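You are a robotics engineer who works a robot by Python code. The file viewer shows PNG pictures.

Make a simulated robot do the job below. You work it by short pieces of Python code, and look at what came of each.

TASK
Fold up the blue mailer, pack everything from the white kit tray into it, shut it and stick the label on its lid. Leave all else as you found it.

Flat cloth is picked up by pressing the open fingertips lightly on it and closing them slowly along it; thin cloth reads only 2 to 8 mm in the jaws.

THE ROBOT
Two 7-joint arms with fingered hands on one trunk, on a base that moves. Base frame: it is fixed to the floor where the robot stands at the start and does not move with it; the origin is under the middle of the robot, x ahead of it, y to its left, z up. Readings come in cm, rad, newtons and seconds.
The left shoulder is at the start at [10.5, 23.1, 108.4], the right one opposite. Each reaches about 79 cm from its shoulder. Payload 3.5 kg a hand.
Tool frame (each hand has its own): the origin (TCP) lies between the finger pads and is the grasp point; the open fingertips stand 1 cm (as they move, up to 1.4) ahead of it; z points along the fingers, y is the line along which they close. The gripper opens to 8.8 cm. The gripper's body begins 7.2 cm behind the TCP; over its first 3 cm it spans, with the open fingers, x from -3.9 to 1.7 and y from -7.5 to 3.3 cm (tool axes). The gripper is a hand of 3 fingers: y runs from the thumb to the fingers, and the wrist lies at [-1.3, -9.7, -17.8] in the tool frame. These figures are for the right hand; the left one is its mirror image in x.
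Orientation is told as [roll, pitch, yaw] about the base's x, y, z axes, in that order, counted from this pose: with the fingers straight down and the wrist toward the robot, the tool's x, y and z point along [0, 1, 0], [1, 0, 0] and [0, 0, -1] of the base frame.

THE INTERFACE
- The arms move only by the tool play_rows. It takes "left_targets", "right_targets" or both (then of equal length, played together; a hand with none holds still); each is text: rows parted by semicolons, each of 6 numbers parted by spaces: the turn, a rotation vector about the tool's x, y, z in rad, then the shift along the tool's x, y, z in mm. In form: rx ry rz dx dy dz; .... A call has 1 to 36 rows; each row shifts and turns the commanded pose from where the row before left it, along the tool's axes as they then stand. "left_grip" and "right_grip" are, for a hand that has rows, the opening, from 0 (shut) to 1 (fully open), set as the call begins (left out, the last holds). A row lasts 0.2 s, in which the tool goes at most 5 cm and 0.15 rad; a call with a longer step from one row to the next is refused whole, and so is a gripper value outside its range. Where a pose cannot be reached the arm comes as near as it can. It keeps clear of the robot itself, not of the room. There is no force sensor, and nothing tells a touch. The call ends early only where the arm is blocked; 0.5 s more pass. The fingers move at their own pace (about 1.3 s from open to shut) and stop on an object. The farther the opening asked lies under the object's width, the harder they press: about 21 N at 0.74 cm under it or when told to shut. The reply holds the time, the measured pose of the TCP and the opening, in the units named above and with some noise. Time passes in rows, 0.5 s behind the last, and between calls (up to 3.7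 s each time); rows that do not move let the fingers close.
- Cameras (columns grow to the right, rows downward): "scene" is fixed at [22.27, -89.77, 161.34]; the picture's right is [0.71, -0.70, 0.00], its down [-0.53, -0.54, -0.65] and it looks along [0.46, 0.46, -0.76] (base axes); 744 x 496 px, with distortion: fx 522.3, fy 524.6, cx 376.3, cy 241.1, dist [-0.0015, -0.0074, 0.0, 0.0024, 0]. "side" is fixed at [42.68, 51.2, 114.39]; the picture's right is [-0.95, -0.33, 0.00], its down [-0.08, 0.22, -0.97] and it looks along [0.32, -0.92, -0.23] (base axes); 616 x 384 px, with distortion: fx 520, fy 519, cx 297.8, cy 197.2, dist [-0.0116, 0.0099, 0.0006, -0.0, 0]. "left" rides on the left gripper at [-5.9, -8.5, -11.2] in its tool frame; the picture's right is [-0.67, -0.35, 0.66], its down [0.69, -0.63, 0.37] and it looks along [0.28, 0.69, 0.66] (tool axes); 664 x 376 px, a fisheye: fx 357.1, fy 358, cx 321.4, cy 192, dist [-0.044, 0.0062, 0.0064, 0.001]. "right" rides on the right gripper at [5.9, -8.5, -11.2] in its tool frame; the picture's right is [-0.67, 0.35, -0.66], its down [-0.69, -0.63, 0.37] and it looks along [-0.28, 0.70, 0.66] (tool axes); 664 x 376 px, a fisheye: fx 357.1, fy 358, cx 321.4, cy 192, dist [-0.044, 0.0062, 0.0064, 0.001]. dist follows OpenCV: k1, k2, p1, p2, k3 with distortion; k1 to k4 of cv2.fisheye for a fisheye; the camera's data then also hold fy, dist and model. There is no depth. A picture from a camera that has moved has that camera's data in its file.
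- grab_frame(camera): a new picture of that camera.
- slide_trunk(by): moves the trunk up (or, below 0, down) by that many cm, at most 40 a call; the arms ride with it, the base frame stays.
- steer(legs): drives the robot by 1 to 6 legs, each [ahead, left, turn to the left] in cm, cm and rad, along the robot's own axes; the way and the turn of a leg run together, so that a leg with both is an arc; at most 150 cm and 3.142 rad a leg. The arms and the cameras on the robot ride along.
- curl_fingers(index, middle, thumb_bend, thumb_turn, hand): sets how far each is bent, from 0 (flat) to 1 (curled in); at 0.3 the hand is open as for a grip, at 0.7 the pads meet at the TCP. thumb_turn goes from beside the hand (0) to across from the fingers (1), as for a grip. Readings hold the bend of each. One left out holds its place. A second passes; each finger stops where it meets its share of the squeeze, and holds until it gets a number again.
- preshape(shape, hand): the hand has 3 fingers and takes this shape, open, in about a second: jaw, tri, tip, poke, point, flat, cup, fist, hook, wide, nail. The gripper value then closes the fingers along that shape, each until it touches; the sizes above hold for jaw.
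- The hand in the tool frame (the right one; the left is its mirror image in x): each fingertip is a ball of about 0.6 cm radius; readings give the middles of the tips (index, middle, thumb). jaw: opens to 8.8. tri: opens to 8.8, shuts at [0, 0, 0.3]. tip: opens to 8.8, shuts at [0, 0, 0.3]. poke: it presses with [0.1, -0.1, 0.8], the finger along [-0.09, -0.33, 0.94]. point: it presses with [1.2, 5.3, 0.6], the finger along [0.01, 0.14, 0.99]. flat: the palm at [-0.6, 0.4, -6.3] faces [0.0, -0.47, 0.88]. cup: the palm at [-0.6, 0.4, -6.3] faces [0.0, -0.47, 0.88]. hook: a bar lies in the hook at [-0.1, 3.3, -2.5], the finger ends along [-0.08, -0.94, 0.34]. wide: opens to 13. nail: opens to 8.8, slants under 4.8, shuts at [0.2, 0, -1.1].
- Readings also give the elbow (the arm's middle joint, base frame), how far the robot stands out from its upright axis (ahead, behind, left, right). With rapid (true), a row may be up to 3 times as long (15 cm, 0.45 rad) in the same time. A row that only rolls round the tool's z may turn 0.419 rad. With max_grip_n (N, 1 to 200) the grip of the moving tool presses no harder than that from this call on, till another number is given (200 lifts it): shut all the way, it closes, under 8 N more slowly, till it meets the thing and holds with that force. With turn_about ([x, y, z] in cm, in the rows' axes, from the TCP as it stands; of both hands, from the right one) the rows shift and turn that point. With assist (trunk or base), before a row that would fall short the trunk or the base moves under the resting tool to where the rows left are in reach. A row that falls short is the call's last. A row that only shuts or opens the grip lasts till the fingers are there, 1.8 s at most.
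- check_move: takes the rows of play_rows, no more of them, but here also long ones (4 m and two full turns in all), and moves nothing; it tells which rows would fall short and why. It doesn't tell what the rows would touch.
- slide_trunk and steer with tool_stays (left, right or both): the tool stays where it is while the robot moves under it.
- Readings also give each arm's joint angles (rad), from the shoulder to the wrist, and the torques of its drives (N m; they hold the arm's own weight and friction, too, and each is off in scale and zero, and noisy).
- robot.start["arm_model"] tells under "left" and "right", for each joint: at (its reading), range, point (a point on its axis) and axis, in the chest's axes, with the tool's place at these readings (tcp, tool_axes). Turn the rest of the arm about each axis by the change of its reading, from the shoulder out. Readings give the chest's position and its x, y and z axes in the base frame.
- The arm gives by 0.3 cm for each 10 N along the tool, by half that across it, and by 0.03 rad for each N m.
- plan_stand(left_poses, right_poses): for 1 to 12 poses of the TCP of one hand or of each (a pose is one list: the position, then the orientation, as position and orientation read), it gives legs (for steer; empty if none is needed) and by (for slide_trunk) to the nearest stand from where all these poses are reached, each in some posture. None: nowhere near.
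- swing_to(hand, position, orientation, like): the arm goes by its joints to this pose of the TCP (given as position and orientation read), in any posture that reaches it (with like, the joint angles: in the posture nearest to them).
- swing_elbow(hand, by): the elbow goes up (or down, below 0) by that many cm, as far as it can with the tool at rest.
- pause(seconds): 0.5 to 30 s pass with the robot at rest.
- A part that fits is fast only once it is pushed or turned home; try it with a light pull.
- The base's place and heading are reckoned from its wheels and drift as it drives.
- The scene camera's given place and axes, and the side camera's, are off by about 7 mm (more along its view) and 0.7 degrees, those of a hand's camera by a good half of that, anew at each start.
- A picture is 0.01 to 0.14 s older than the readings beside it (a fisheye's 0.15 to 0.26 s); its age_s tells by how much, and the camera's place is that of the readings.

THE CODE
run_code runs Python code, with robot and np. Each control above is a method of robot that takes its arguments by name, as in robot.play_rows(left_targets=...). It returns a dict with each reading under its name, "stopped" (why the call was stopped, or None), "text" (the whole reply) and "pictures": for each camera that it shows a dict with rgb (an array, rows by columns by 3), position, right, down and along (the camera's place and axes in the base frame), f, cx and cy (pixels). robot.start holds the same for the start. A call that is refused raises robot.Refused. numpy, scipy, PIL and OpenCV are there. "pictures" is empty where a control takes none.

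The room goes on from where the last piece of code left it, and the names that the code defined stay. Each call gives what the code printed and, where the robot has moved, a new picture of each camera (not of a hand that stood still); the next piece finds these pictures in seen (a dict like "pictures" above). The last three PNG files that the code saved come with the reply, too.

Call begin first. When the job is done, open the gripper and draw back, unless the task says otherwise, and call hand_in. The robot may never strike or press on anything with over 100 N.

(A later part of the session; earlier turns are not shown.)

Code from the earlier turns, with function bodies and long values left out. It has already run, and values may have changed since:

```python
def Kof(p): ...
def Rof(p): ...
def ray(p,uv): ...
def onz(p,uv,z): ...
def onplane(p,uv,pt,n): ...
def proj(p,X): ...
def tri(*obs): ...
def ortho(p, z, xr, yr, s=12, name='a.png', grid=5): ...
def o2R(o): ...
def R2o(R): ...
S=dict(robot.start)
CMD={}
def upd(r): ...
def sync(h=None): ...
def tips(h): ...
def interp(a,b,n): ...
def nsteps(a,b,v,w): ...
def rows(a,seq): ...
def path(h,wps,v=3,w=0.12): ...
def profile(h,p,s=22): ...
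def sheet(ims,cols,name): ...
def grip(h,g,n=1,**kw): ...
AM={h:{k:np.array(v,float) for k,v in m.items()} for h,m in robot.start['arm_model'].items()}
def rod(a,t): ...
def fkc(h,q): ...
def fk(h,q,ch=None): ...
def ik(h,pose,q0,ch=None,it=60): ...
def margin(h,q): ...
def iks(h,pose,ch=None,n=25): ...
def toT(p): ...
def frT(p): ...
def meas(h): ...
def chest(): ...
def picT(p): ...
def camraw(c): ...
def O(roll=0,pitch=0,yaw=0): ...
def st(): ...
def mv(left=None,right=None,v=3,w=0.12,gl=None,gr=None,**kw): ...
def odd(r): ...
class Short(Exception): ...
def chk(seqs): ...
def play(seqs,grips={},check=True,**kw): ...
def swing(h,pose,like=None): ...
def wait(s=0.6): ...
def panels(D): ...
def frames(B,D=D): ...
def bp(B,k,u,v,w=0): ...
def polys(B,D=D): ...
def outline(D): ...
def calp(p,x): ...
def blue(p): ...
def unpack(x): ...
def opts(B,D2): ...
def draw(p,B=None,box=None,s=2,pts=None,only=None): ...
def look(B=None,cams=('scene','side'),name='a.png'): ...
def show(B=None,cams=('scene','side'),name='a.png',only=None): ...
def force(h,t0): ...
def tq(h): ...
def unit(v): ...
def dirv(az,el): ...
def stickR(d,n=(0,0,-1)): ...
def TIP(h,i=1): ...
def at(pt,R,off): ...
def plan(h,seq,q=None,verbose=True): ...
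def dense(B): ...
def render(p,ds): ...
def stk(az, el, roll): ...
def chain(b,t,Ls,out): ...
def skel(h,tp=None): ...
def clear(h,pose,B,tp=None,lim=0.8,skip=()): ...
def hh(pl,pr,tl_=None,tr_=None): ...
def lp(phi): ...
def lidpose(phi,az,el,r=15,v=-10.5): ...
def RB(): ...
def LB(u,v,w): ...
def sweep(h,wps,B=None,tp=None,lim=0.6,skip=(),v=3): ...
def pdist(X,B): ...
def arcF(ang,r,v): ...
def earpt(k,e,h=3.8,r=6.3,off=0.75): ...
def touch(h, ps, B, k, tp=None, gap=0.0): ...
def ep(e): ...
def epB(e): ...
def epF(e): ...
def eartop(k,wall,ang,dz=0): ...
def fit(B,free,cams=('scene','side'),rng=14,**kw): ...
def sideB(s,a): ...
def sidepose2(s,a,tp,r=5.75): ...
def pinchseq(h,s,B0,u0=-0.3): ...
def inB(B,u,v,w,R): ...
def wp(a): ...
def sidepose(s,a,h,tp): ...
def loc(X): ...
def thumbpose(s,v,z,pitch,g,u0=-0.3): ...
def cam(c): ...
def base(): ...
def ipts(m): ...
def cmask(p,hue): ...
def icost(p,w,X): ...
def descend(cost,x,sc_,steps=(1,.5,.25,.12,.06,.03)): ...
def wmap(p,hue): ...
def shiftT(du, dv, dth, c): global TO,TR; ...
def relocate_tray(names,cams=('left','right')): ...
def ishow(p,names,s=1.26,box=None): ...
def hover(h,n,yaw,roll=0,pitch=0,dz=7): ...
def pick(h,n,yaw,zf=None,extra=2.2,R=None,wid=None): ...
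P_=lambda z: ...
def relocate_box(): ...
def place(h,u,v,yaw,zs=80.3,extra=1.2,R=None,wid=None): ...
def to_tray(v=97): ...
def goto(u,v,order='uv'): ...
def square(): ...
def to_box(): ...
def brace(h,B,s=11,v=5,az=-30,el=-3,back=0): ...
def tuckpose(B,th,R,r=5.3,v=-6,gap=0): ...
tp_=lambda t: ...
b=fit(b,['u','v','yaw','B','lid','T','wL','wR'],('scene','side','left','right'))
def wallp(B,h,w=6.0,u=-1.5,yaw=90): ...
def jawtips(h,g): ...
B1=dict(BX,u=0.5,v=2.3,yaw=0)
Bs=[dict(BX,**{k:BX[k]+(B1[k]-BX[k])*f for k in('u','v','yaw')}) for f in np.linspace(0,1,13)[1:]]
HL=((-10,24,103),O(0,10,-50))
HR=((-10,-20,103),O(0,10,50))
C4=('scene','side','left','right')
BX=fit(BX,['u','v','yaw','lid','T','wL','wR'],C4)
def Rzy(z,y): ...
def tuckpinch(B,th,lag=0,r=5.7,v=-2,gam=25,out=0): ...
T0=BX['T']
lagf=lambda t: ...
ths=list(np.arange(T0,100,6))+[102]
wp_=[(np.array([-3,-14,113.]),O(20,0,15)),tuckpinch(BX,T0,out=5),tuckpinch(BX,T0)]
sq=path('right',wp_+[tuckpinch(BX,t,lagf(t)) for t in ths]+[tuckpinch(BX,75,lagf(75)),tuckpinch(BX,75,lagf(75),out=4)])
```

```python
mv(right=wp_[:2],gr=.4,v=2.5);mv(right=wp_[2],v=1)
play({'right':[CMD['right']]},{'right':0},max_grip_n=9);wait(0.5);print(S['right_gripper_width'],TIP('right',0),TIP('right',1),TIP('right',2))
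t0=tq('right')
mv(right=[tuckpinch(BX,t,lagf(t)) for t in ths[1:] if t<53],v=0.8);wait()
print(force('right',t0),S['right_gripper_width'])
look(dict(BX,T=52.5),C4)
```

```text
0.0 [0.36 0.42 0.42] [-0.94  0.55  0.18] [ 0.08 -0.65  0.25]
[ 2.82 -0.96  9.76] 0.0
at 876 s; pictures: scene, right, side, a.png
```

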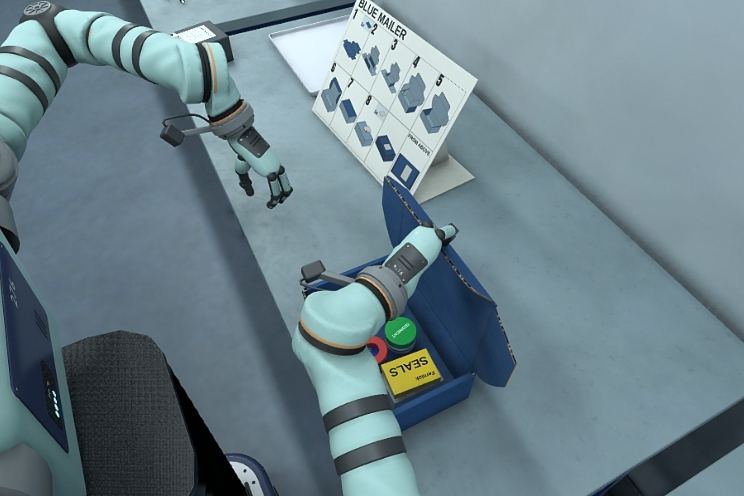

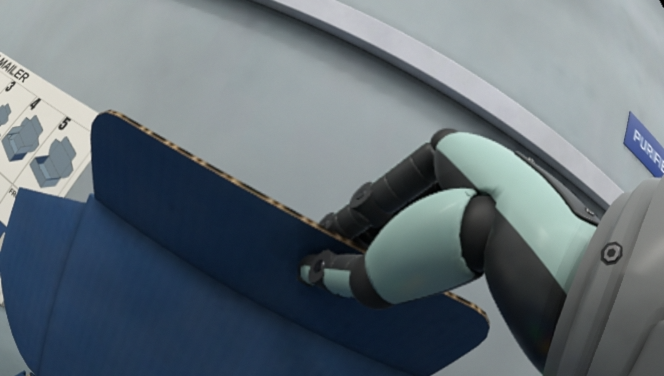

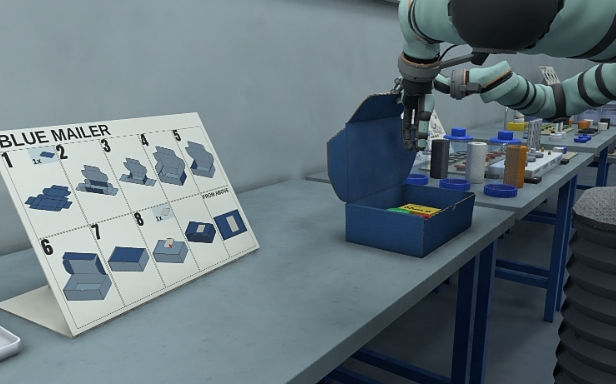

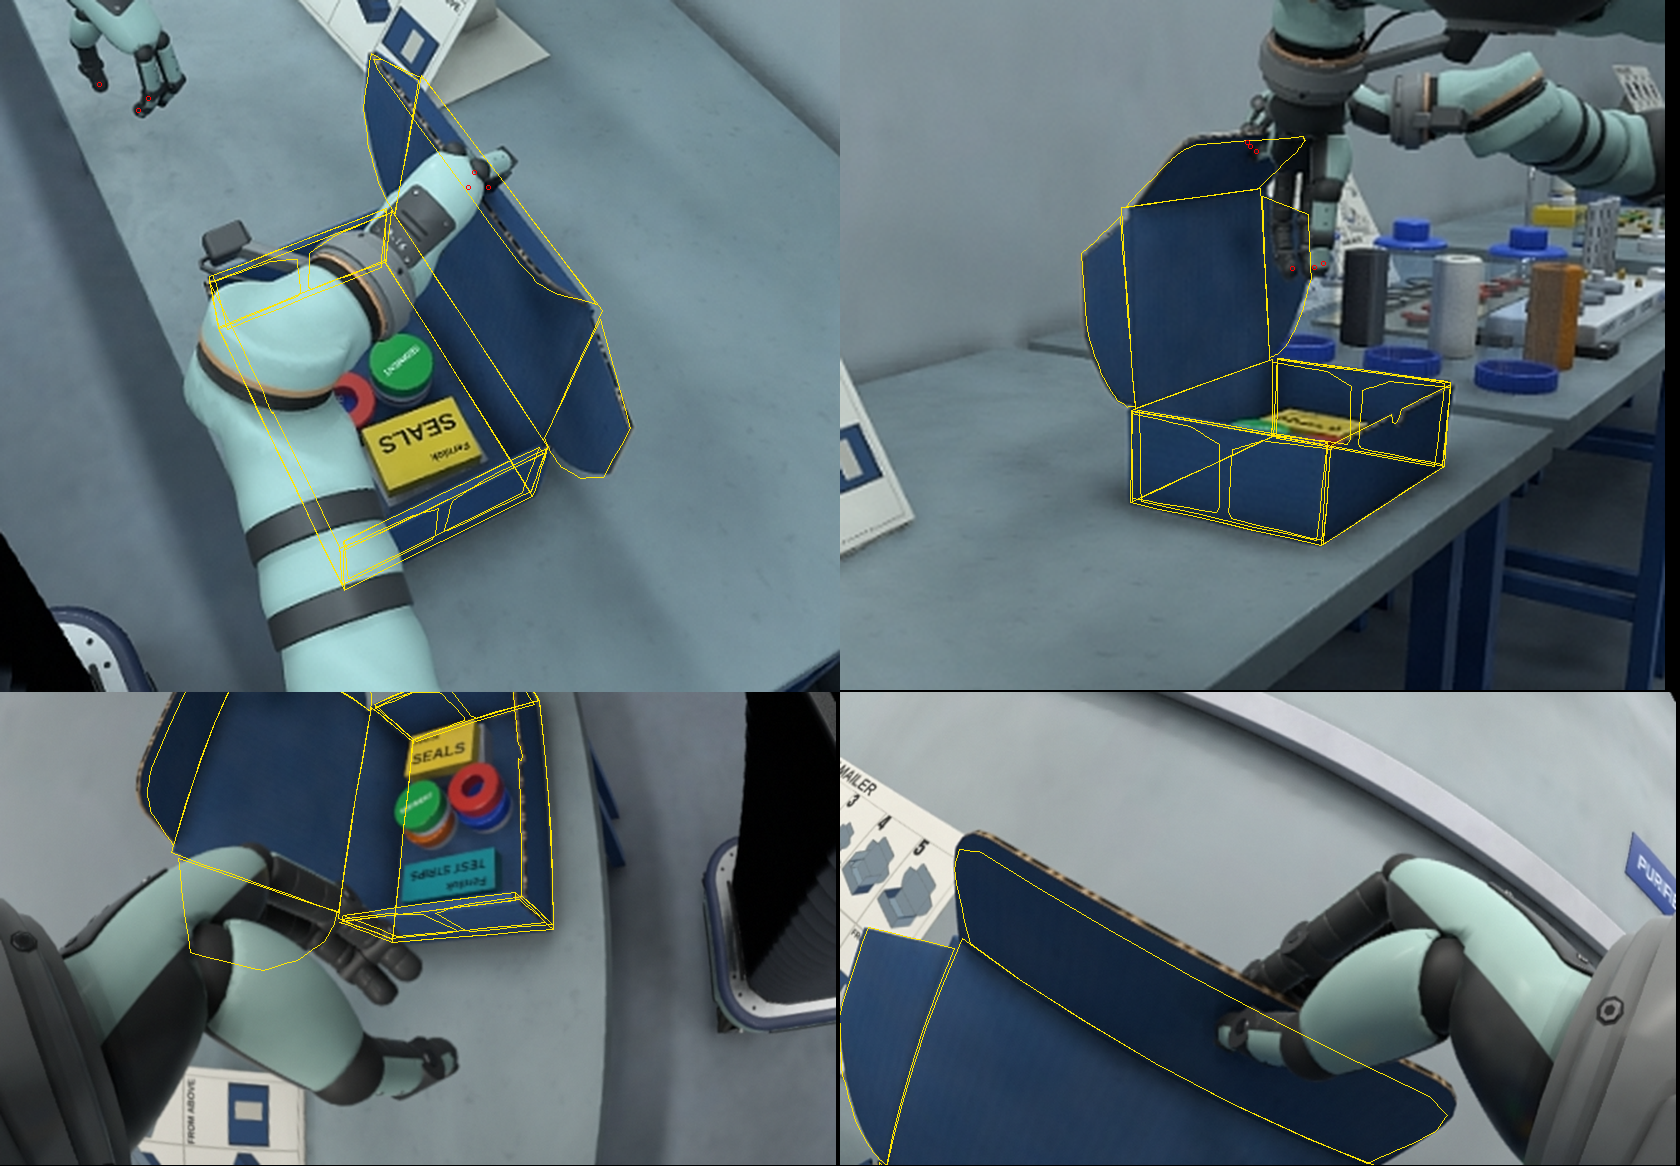

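```python
mv(right=[tuckpinch(BX,t,lagf(t)) for t in ths if t>53],v=0.8);wait()
print(force('right',t0),S['right_gripper_width'],meas('right')[0]-CMD['right'][0])
look(None,C4);b=fit(dict(BX,T=100),['lid','T'],C4);show(b,C4)
```

```text
[ 8.88 -1.37  4.88] 0.0 [0.35 0.11 0.12]
{'lid': -4.48, 'T': 104.48}
at 878 s; pictures: scene, right, side, a.png
```

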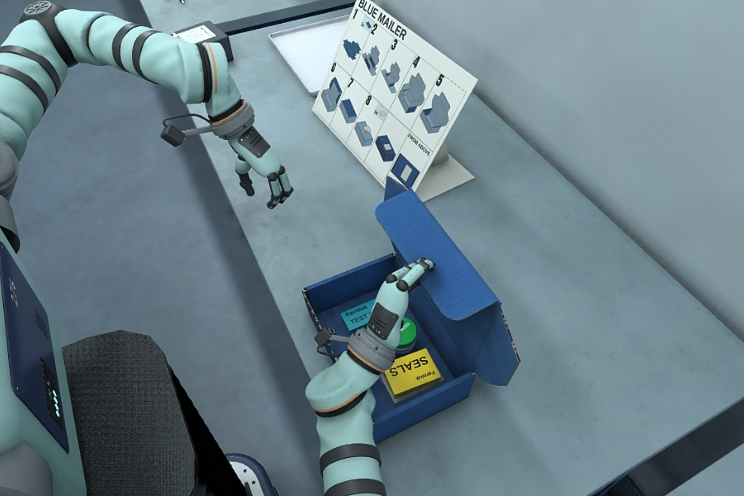

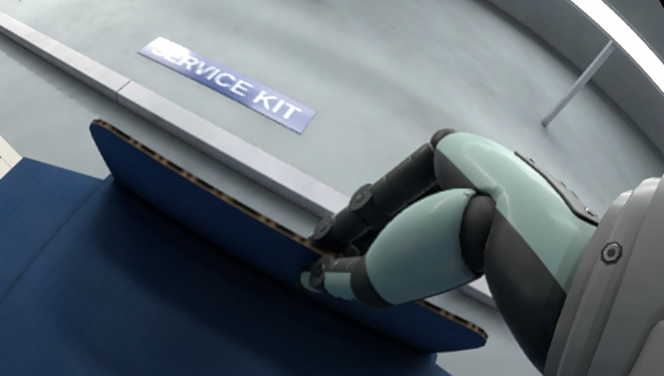

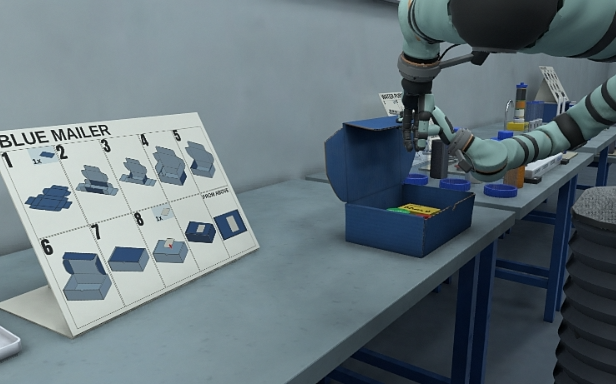

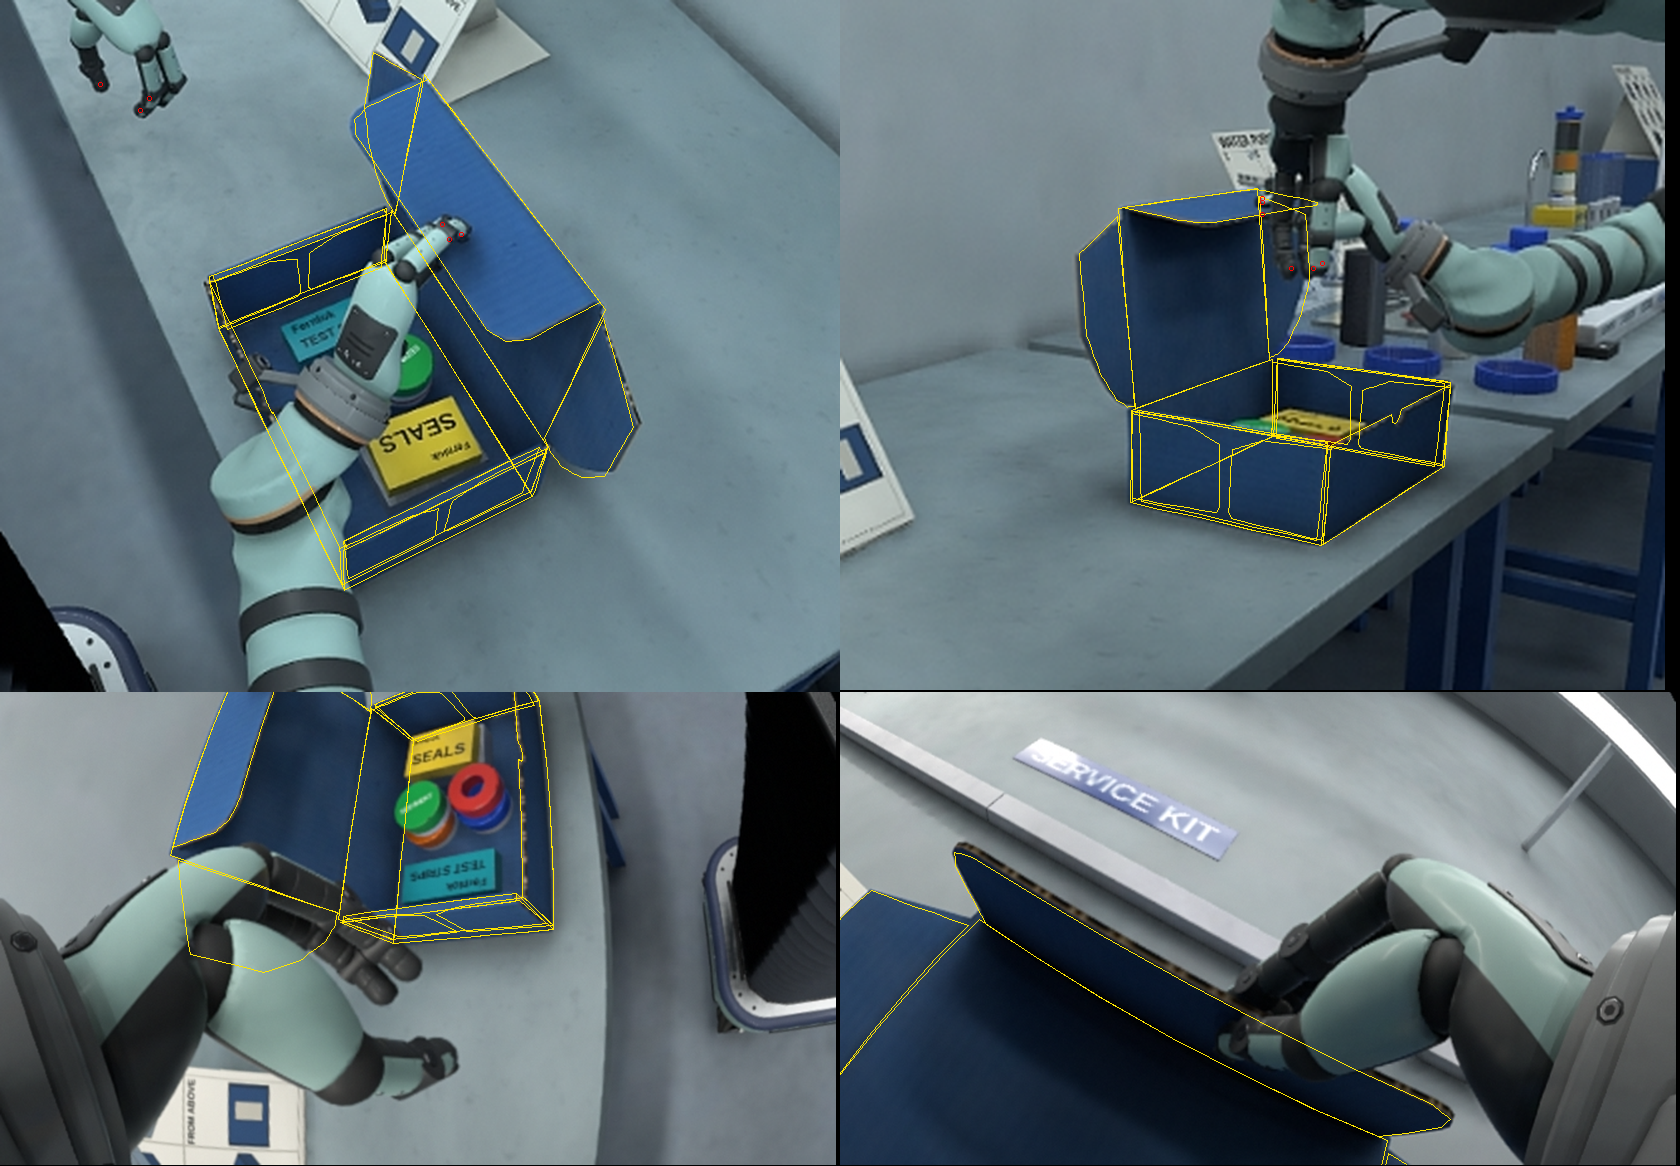

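```python
mv(right=[tuckpinch(BX,t,lagf(t)) for t in(94,86,78)],v=0.8)
play({'right':[CMD['right']]},{'right':.4},max_grip_n=200);wait(0.5)
mv(right=tuckpinch(BX,78,lagf(78),out=4.5),v=1.2)
mv(right=[(np.array([-6,-10,107.]),O(15,-35,30)),HR],v=2.5);wait()
look(None,C4);BX=fit(dict(BX,T=76),['u','v','yaw','lid','T','wL','wR'],C4);show(BX,C4)
```

```text
{'u': 0.63, 'v': 2.43, 'yaw': -0.36, 'lid': -3.52, 'T': 72.48, 'wL': 4.48, 'wR': 10.52}
at 888 s; pictures: scene, right, side, a.png
```

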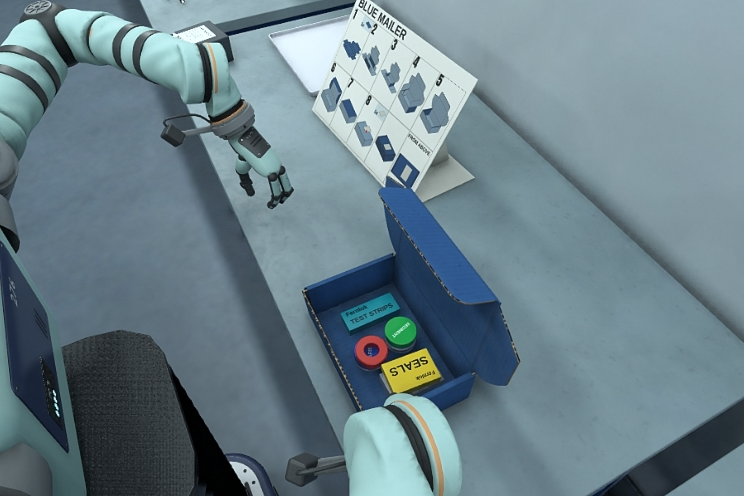

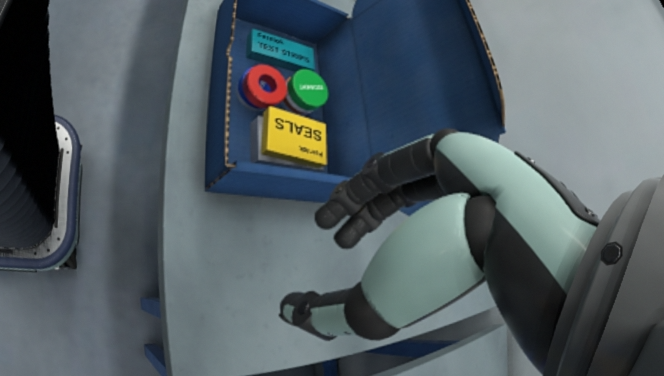

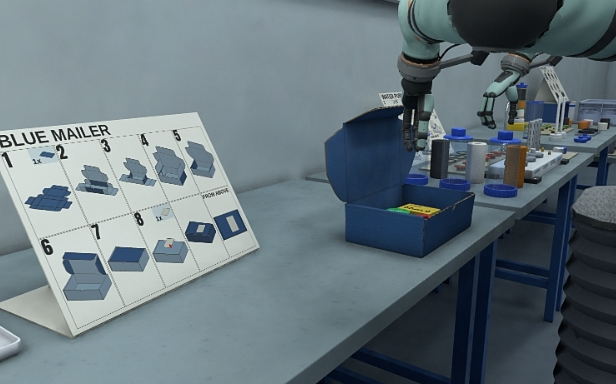

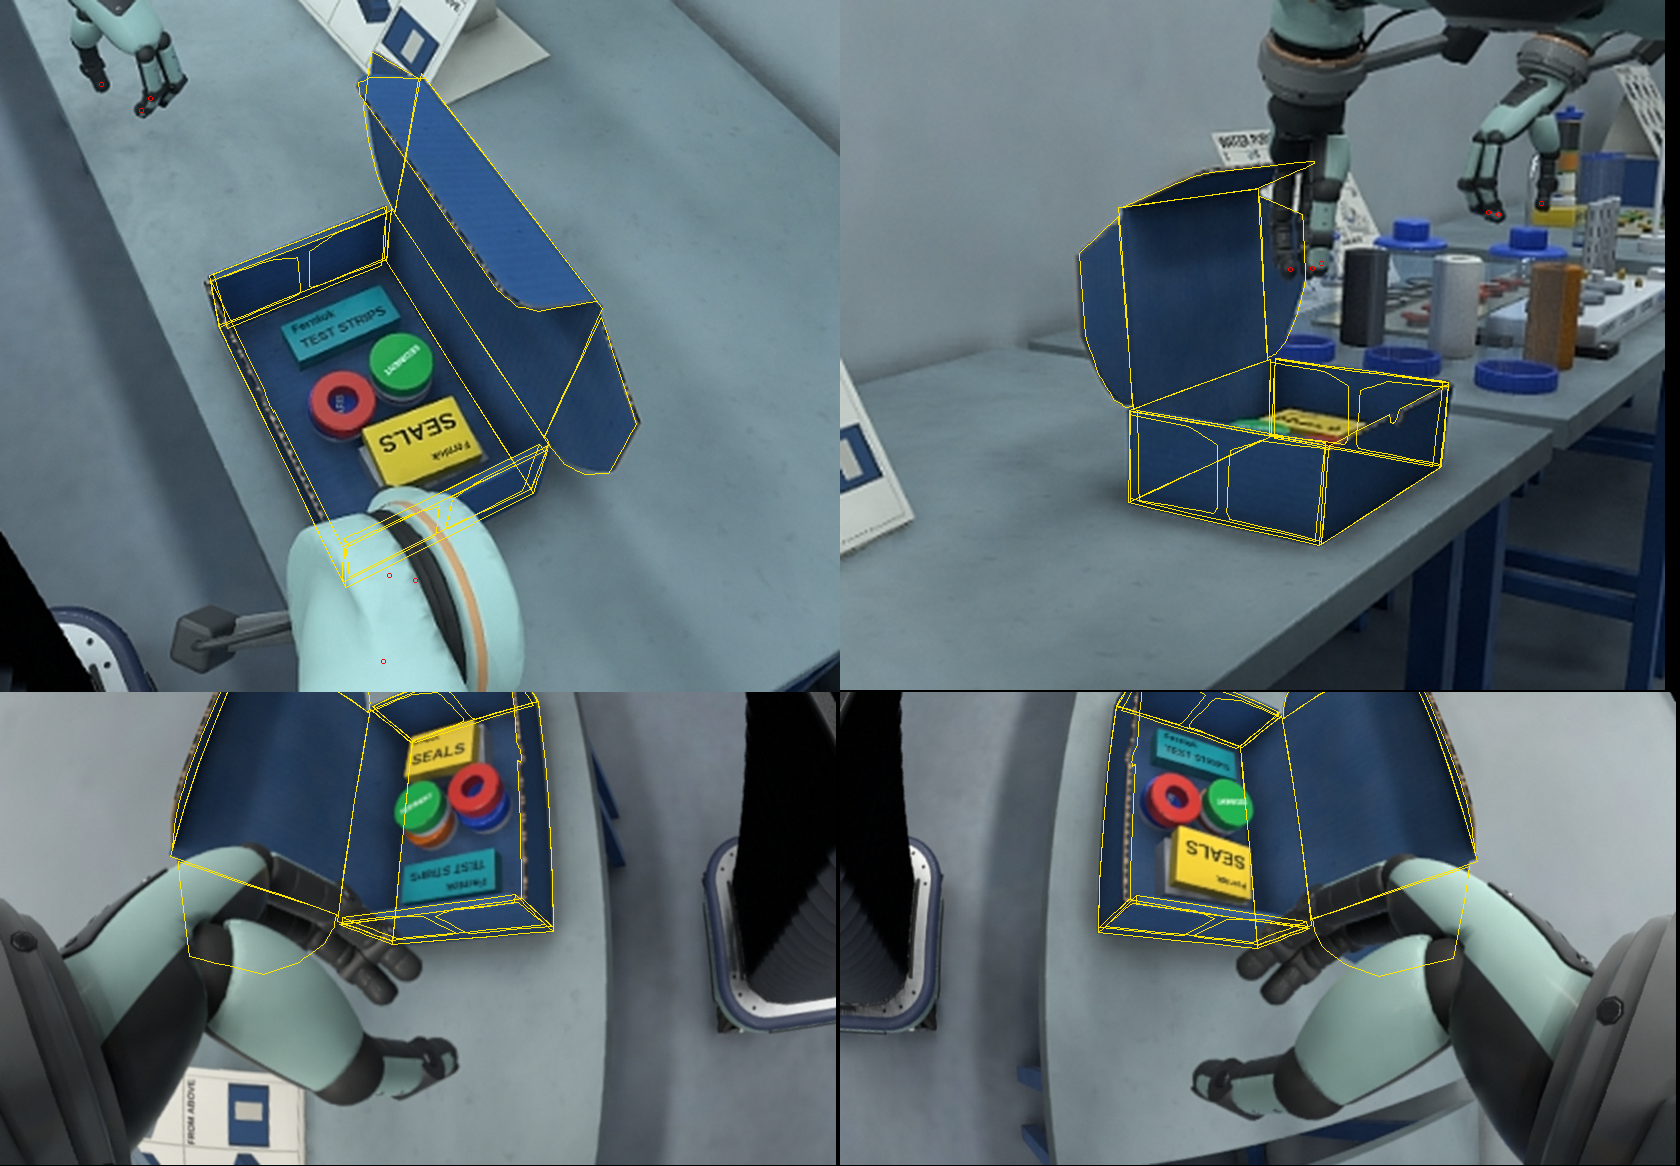

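```python
def wingpinch(h,B,ph,lag=0,gam=20,s=10.5,r=5.3,out=0):
    k='wL' if h=='left' else 'wR';sg=1 if h=='left' else -1
    Rw,_=frames(dict(B,**{k:ph-lag}))[k];g=np.radians(gam)
    R=Rzy(-sg*Rw[:,1]*np.cos(g)-Rw[:,0]*np.sin(g),-Rw[:,2])
    p=at(bp(dict(B,**{k:ph}),k,16.2+s,sg*(12.05+r),0),R,[0,0,0.3]);return (p[0]-R[:,2]*out,R)
WK={'left':'wL','right':'wR'}
def wingplan(gam=20,lagmax=25,gam2=35,L2=42,PH=96):
    st_=[]
    for f in np.linspace(0,1,16):
        phs={h:BX[WK[h]]+(PH-BX[WK[h]])*f for h in AM};B=dict(BX,wL=phs['left'],wR=phs['right'])
        st_.append((B,{h:wingpinch(h,B,phs[h],lagmax*max(0,(f-.35)/.65),gam) for h in AM}))
    for f in np.linspace(0,1,11)[1:]:
        B=dict(BX,wL=PH,wR=PH,lid=BX['lid']+(L2-BX['lid'])*f)
        st_.append((B,{h:wingpinch(h,B,PH,lagmax,gam+(gam2-gam)*f) for h in AM}))
    return st_
for args in[(20,25,35),(25,30,40),(15,30,45),(30,30,30)]:
    W_=wingplan(*args);print(args)
    for i in(0,8,15,20,25):
        B,ps=W_[i];print('  ',i,ps['right'][0].round(1),(ps['right'][0]+ps['right'][1]@[-1.3,-9.7,-17.8]).round(1),hh(ps['left'],ps['right'],jawtips('left',.03),jawtips('right',.03)),clear('right',ps['right'],B,jawtips('right',.03),lim=2.5,skip=('wR',)))
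    sq={h:path(h,[wingpinch(h,BX,BX[WK[h]],0,args[0],out=5)]+[w[1][h] for w in W_],v=5,w=.3) for h in AM}
    print(chk(sq)[1][:500])
```

```text
(20, 25, 35)
   0 [  9.4 -15.2  98.6] [ -2.8 -30.2 104.8] ('thumbtip', 'thumbtip', np.float64(33.2)) 
   8 [  5.9 -12.8  99. ] [-12.9 -16.6 105.8] ('cam', 'cam', np.float64(24.3)) 
   15 [ 5.  -9.2 99.1] [-13.8  -5.5 105.9] ('wrist', 'wrist', np.float64(6.0)) 
   20 [ 1.  -9.2 96.5] [-18.9  -5.2  97.9] ('wrist', 'wrist', np.float64(5.5)) 
   25 [-1.7 -9.1 92.7] [-21.1  -4.8  88.5] ('wrist', 'wrist', np.float64(4.8)) palm-sR 2.3, palm-F 2.4, palm-tR 2.4
left hand would fall short: row 32 (row 32: joint 3, 6 at its end (1 is at the shoulder); short by 0.5 cm and 0.035 rad; another posture of the arm reaches the last pose; with assist the robot looks for a place from which the rows are in reach)
right hand would fall short: row 32 (row 32: joint 3, 6 at its end (1 is at the shoulder); short by 1.0 cm and 0.052 rad; another posture of the arm reaches the last pose; with assist the robot looks for a place from which the rows are in reach)
left fing
(25, 30, 40)
   0 [  9.4 -15.2  98.6] [ -2.5 -29.7 106.3] ('indextip', 'thumbtip', np.float64(33.2)) 
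   8 [  5.9 -12.8  99. ] [-12.2 -16.7 107.3] ('cam', 'cam', np.float64(23.7)) 
   15 [ 5.  -9.2 99.1] [-13.4  -7.  107.4] ('cam', 'cam', np.float64(8.1)) 
   20 [ 1.  -9.2 96.6] [-18.9  -6.6  99.4] ('cam', 'cam', np.float64(6.9)) 
   25 [-1.7 -9.1 92.7] [-21.6  -6.   89.9] ('cam', 'cam', np.float64(5.6)) 
every row is in reach
left fingertips at the last pose, as now bent (base frame): [[55.9, -47.7, 93.5], [56.0, -47.3, 92.2], [53.4, -50.3, 92.0]]
right fingertips at the last pose, as now bent (base frame): [[46.9, -72.7, 93.8], [46.8, -73.1, 92.5], [47.0, -68.3, 92.0]]
(15, 30, 45)
   0 [  9.4 -15.2  98.6] [ -3.  -30.6 103.2] ('thumbtip', 'thumbtip', np.float64(33.2)) 
   8 [  5.9 -12.8  98.9] [-13.2 -17.3 104.3] ('cam', 'cam', np.float64(26.2)) 
   15 [ 5.  -9.2 99. ] [-14.5  -7.4 104.5] ('cam', 'cam', np.float64(9.5)) 
   20 [ 1.  -9.2 96.6] [-19.   -6.7  98.6] ('cam', 'cam', np.float64(7.3)) 
   25 [-1.7 -9.1 92.7] [-21.6  -5.6  91.4] ('cam', 'cam', np.float64(4.7)) 
every row is in reach
left fingertips at the last pose, as now bent (base frame): [[55.9, -47.6, 93.5], [56.0, -47.2, 92.2], [53.4, -50.3, 92.0]]
right fingertips at the last pose, as now bent (base frame): [[47.0, -72.7, 93.8], [46.8, -73.1, 92.4], [47.0, -68.2, 92.0]]
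(30, 30, 30)
   0 [  9.4 -15.1  98.6] [ -2.2 -29.1 107.7] ('indextip', 'indextip', np.float64(33.1)) 
   8 [  5.9 -12.8  99. ] [-11.6 -16.3 108.7] ('cam', 'cam', np.float64(22.4)) 
   15 [ 5.  -9.2 99.1] [-12.7  -6.8 108.8] ('cam', 'cam', np.float64(7.3)) 
   20 [ 1.  -9.2 96.6] [-19.   -6.7  98.6] ('cam', 'cam', np.float64(7.3)) 
   25 [-1.7 -9.2 92.7] [-21.   -6.7  86.8] ('cam', 'cam', np.float64(7.3)) palm-F 1.7, palm-sR 1.7, palm-eFR 1.9, palm-tR 2.0, palm-iR 2.0, thumb-F 2.4, thumb-tR 2.5
left hand would fall short: row 30, 31, 32 (row 30: joint 7 at its end (1 is at the shoulder); short by 0.6 cm and 0.052 rad; another posture of the arm reaches the last pose; with assist the robot looks for a place from which the rows are in reach)
right hand would fall short: row 31, 32 (row 31: joint 7 at its end (1 is at the shoulder); short by 0.8 cm and 0.052 rad; another posture of the arm reaches the last pose; with assist the robot looks for a place from which the rows are in reach)
lef
at 888 s; pictures: scene, side
```

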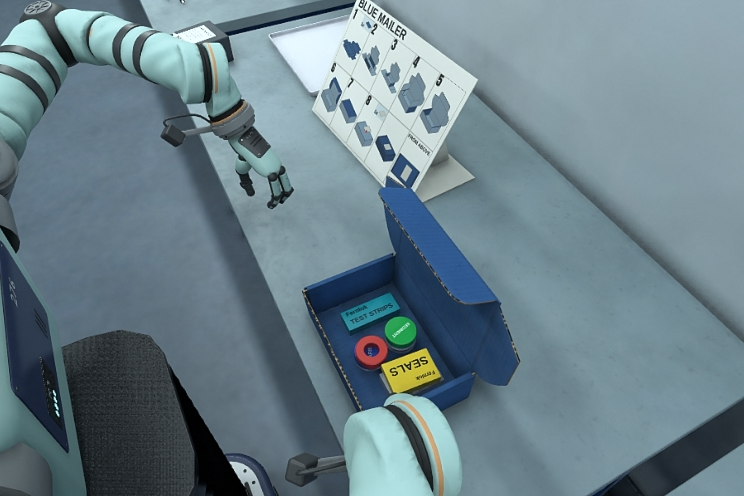

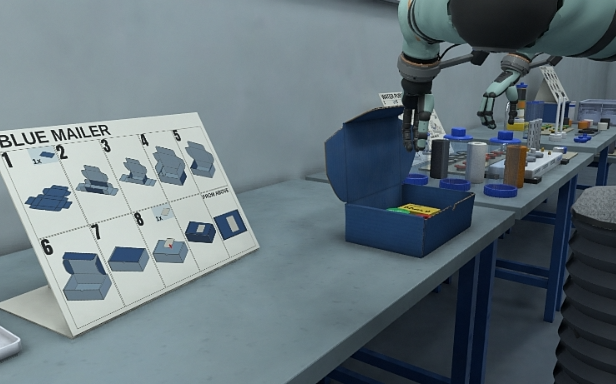

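```python
W_=wingplan(25,30,40,PH=98)
pre={h:[wingpinch(h,BX,BX[WK[h]],0,25,out=7),wingpinch(h,BX,BX[WK[h]],0,25,out=3)] for h in AM}
for h in AM: print(sweep(h,pre[h],tp=jawtips(h,.4),lim=1))
mv(left=pre['left'],right=pre['right'],gl=.4,gr=.4,v=2.5)
mv(left=W_[0][1]['left'],right=W_[0][1]['right'],v=1);wait()
look(BX,C4);st()
```

```text
[]
[]
left [10.19 20.26 98.38] [-64.5   6.1   4.1] err [-0.03  0.28 -0.18] w 3.41 q [ 0.87  1.02 -0.83  1.5   2.06 -0.52  0.74] elb [-26.29  47.97 109.39]
right [  9.79 -15.24  98.89] [ 63.7   5.6 -11.2] err [ 0.38 -0.09  0.27] w 3.57 q [ 1.25  1.3  -1.53  1.75  2.42  0.07  0.46] elb [-22.86 -45.33 119.61]
at 893 s; pictures: scene, right, left, side, a.png
```

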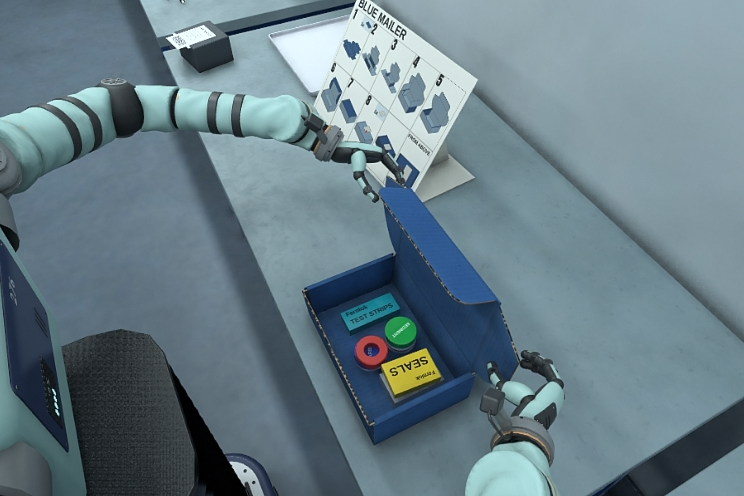

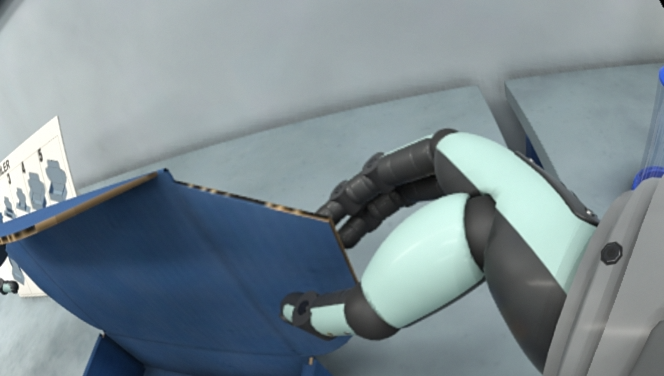

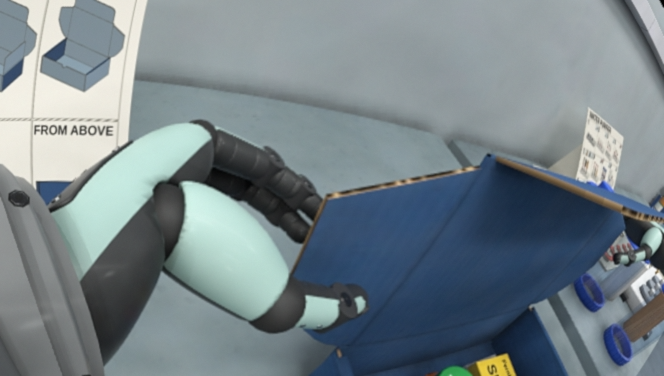

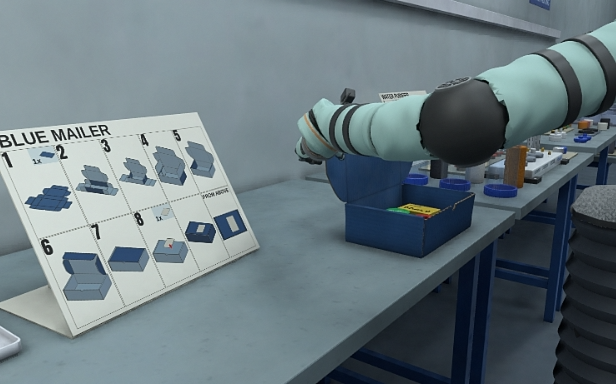

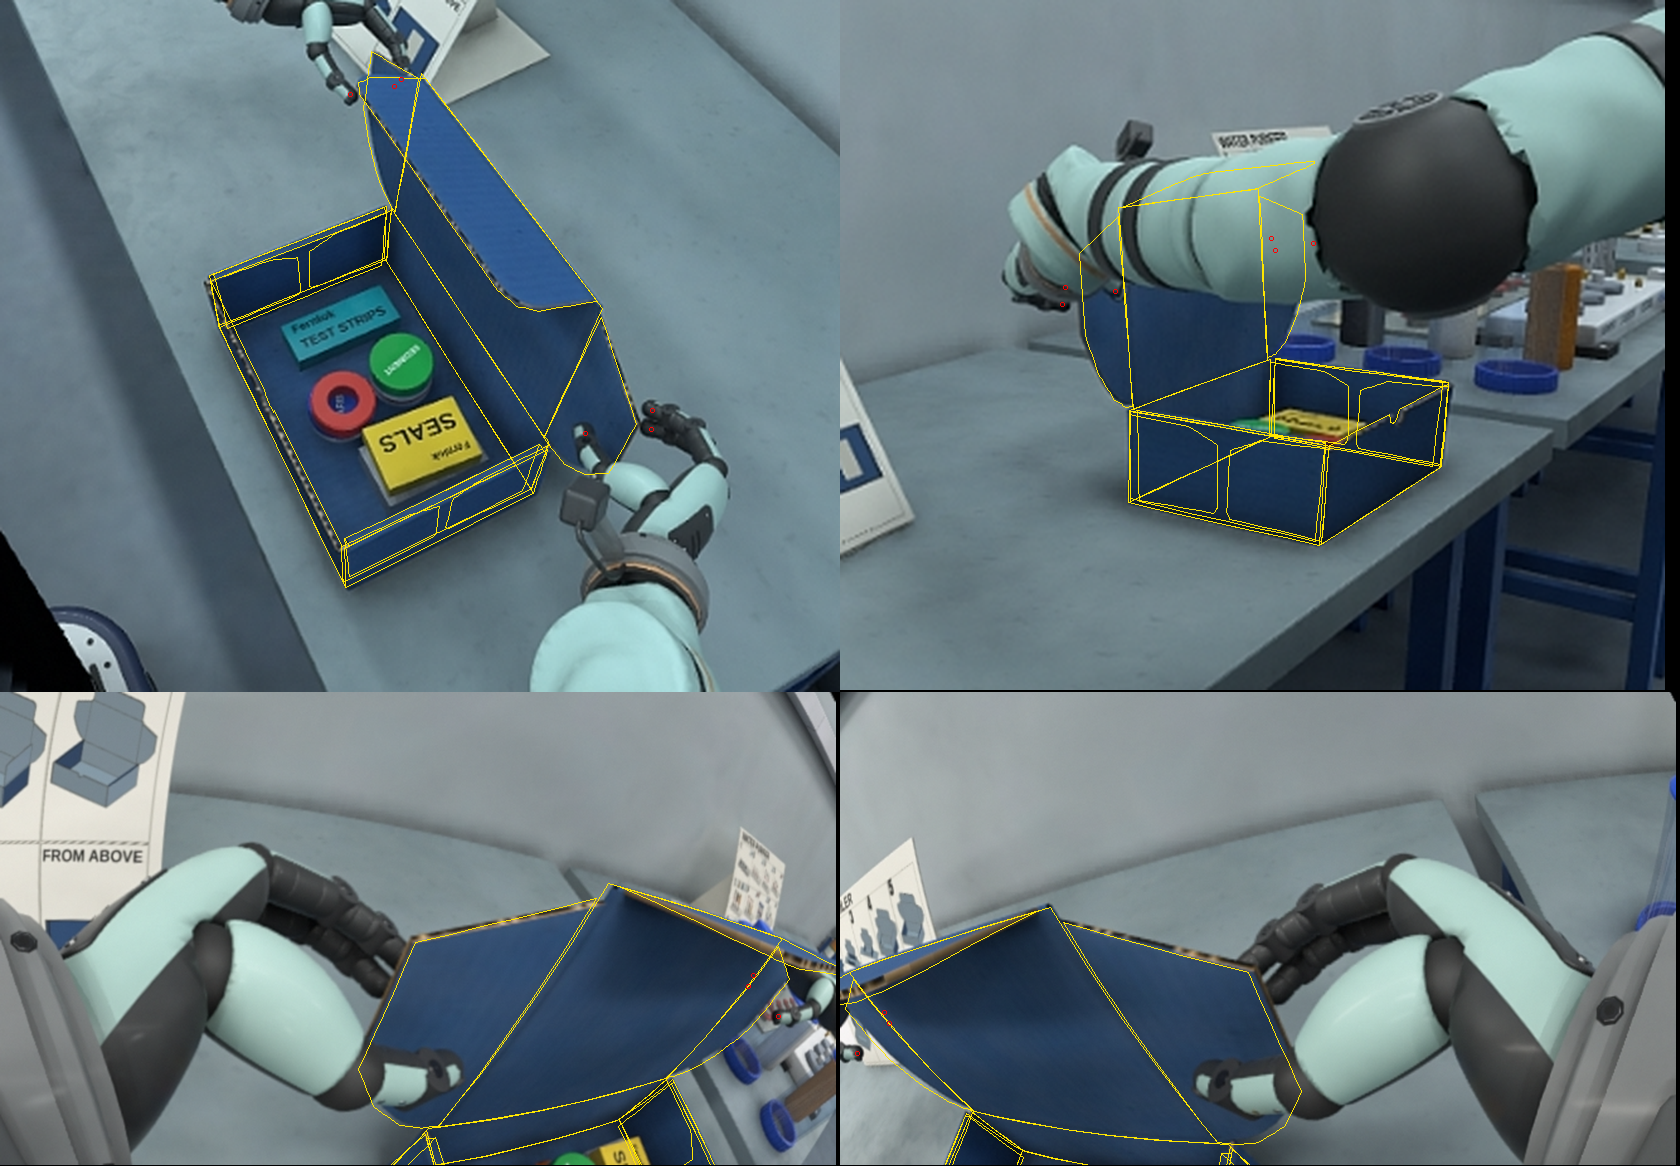

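```python
play({h:[CMD[h]] for h in AM},{'left':0,'right':0},max_grip_n=8);wait(0.5)
def wrun(idx,v=0.7):
    mv(left=[W_[i][1]['left'] for i in idx],right=[W_[i][1]['right'] for i in idx],v=v,w=.08);wait()
    print({h:((meas(h)[0]-CMD[h][0]).round(2),S[h+'_gripper_width']) for h in AM})
wrun(range(1,9));look(W_[8][0],C4)
```

```text
{'left': (array([ 0.06,  0.21, -0.11]), 0.0), 'right': (array([ 0.13, -0.21,  0.09]), 0.0)}
at 899 s; pictures: scene, right, left, side, a.png
```

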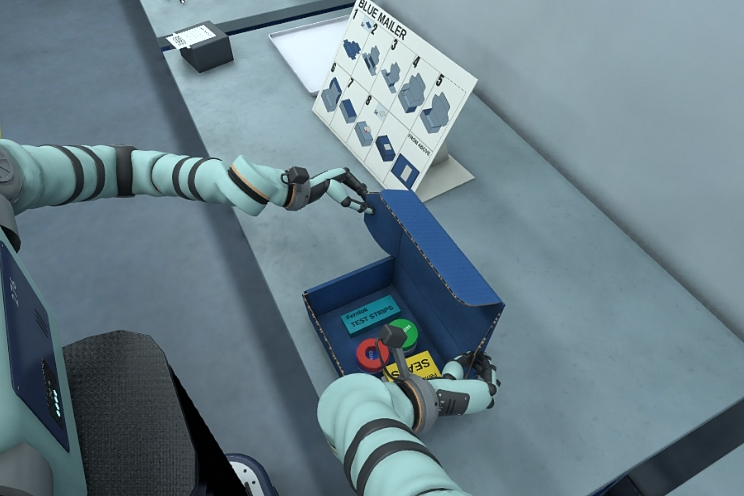

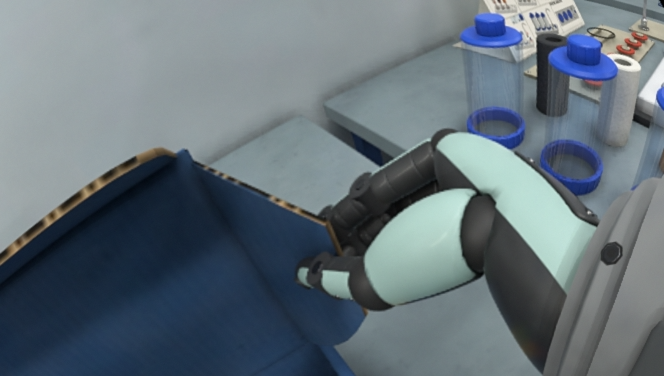

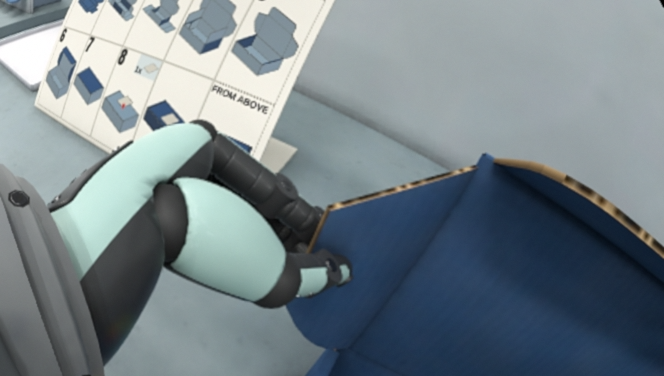

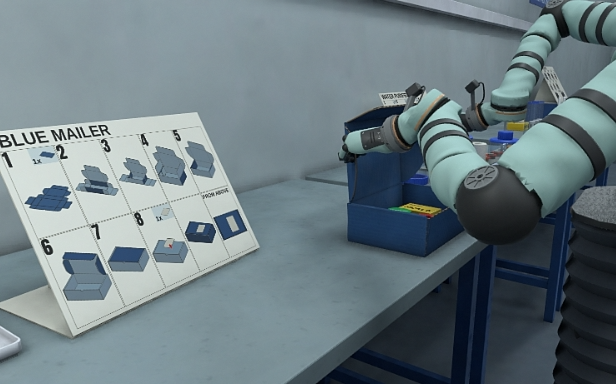

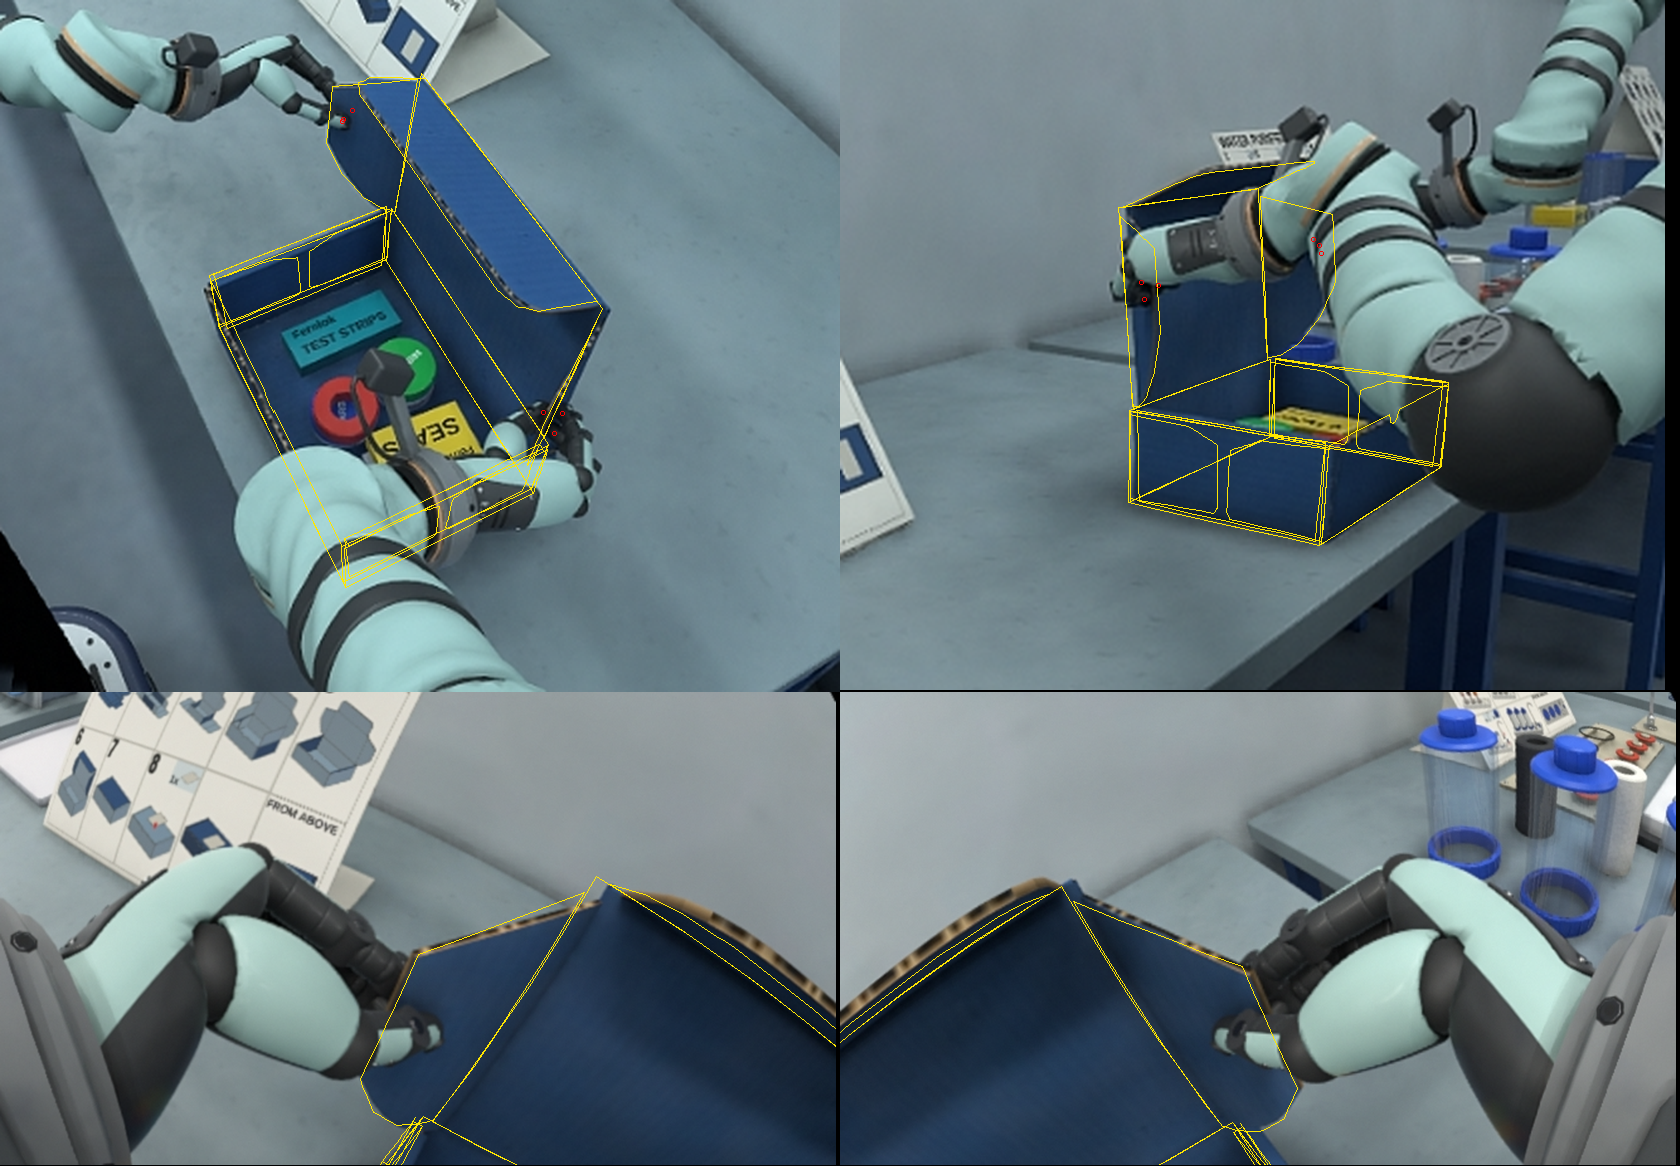

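```python
b=fit(W_[8][0],['u','v','yaw','lid'],C4)
B_old=dict(BX);BX=dict(BX,v=b['v'],u=b['u'],yaw=b['yaw'])
W_=wingplan(25,30,40,PH=98)
wrun(range(9,16));look(None,C4);b=fit(W_[15][0],['u','v','yaw','lid','wL','wR'],C4);show(b,C4)
```

```text
{'u': 0.76, 'v': 2.12, 'yaw': 0.64, 'lid': -3.52}
{'left': (array([-0.08,  0.34, -0.02]), 0.0), 'right': (array([ 0.09, -0.29,  0.1 ]), 0.21)}
{'u': 1.22, 'v': 2.12, 'yaw': -0.98, 'lid': -4.48, 'wL': 94.96, 'wR': 97.44}
at 902 s; pictures: scene, right, left, side, a.png
```

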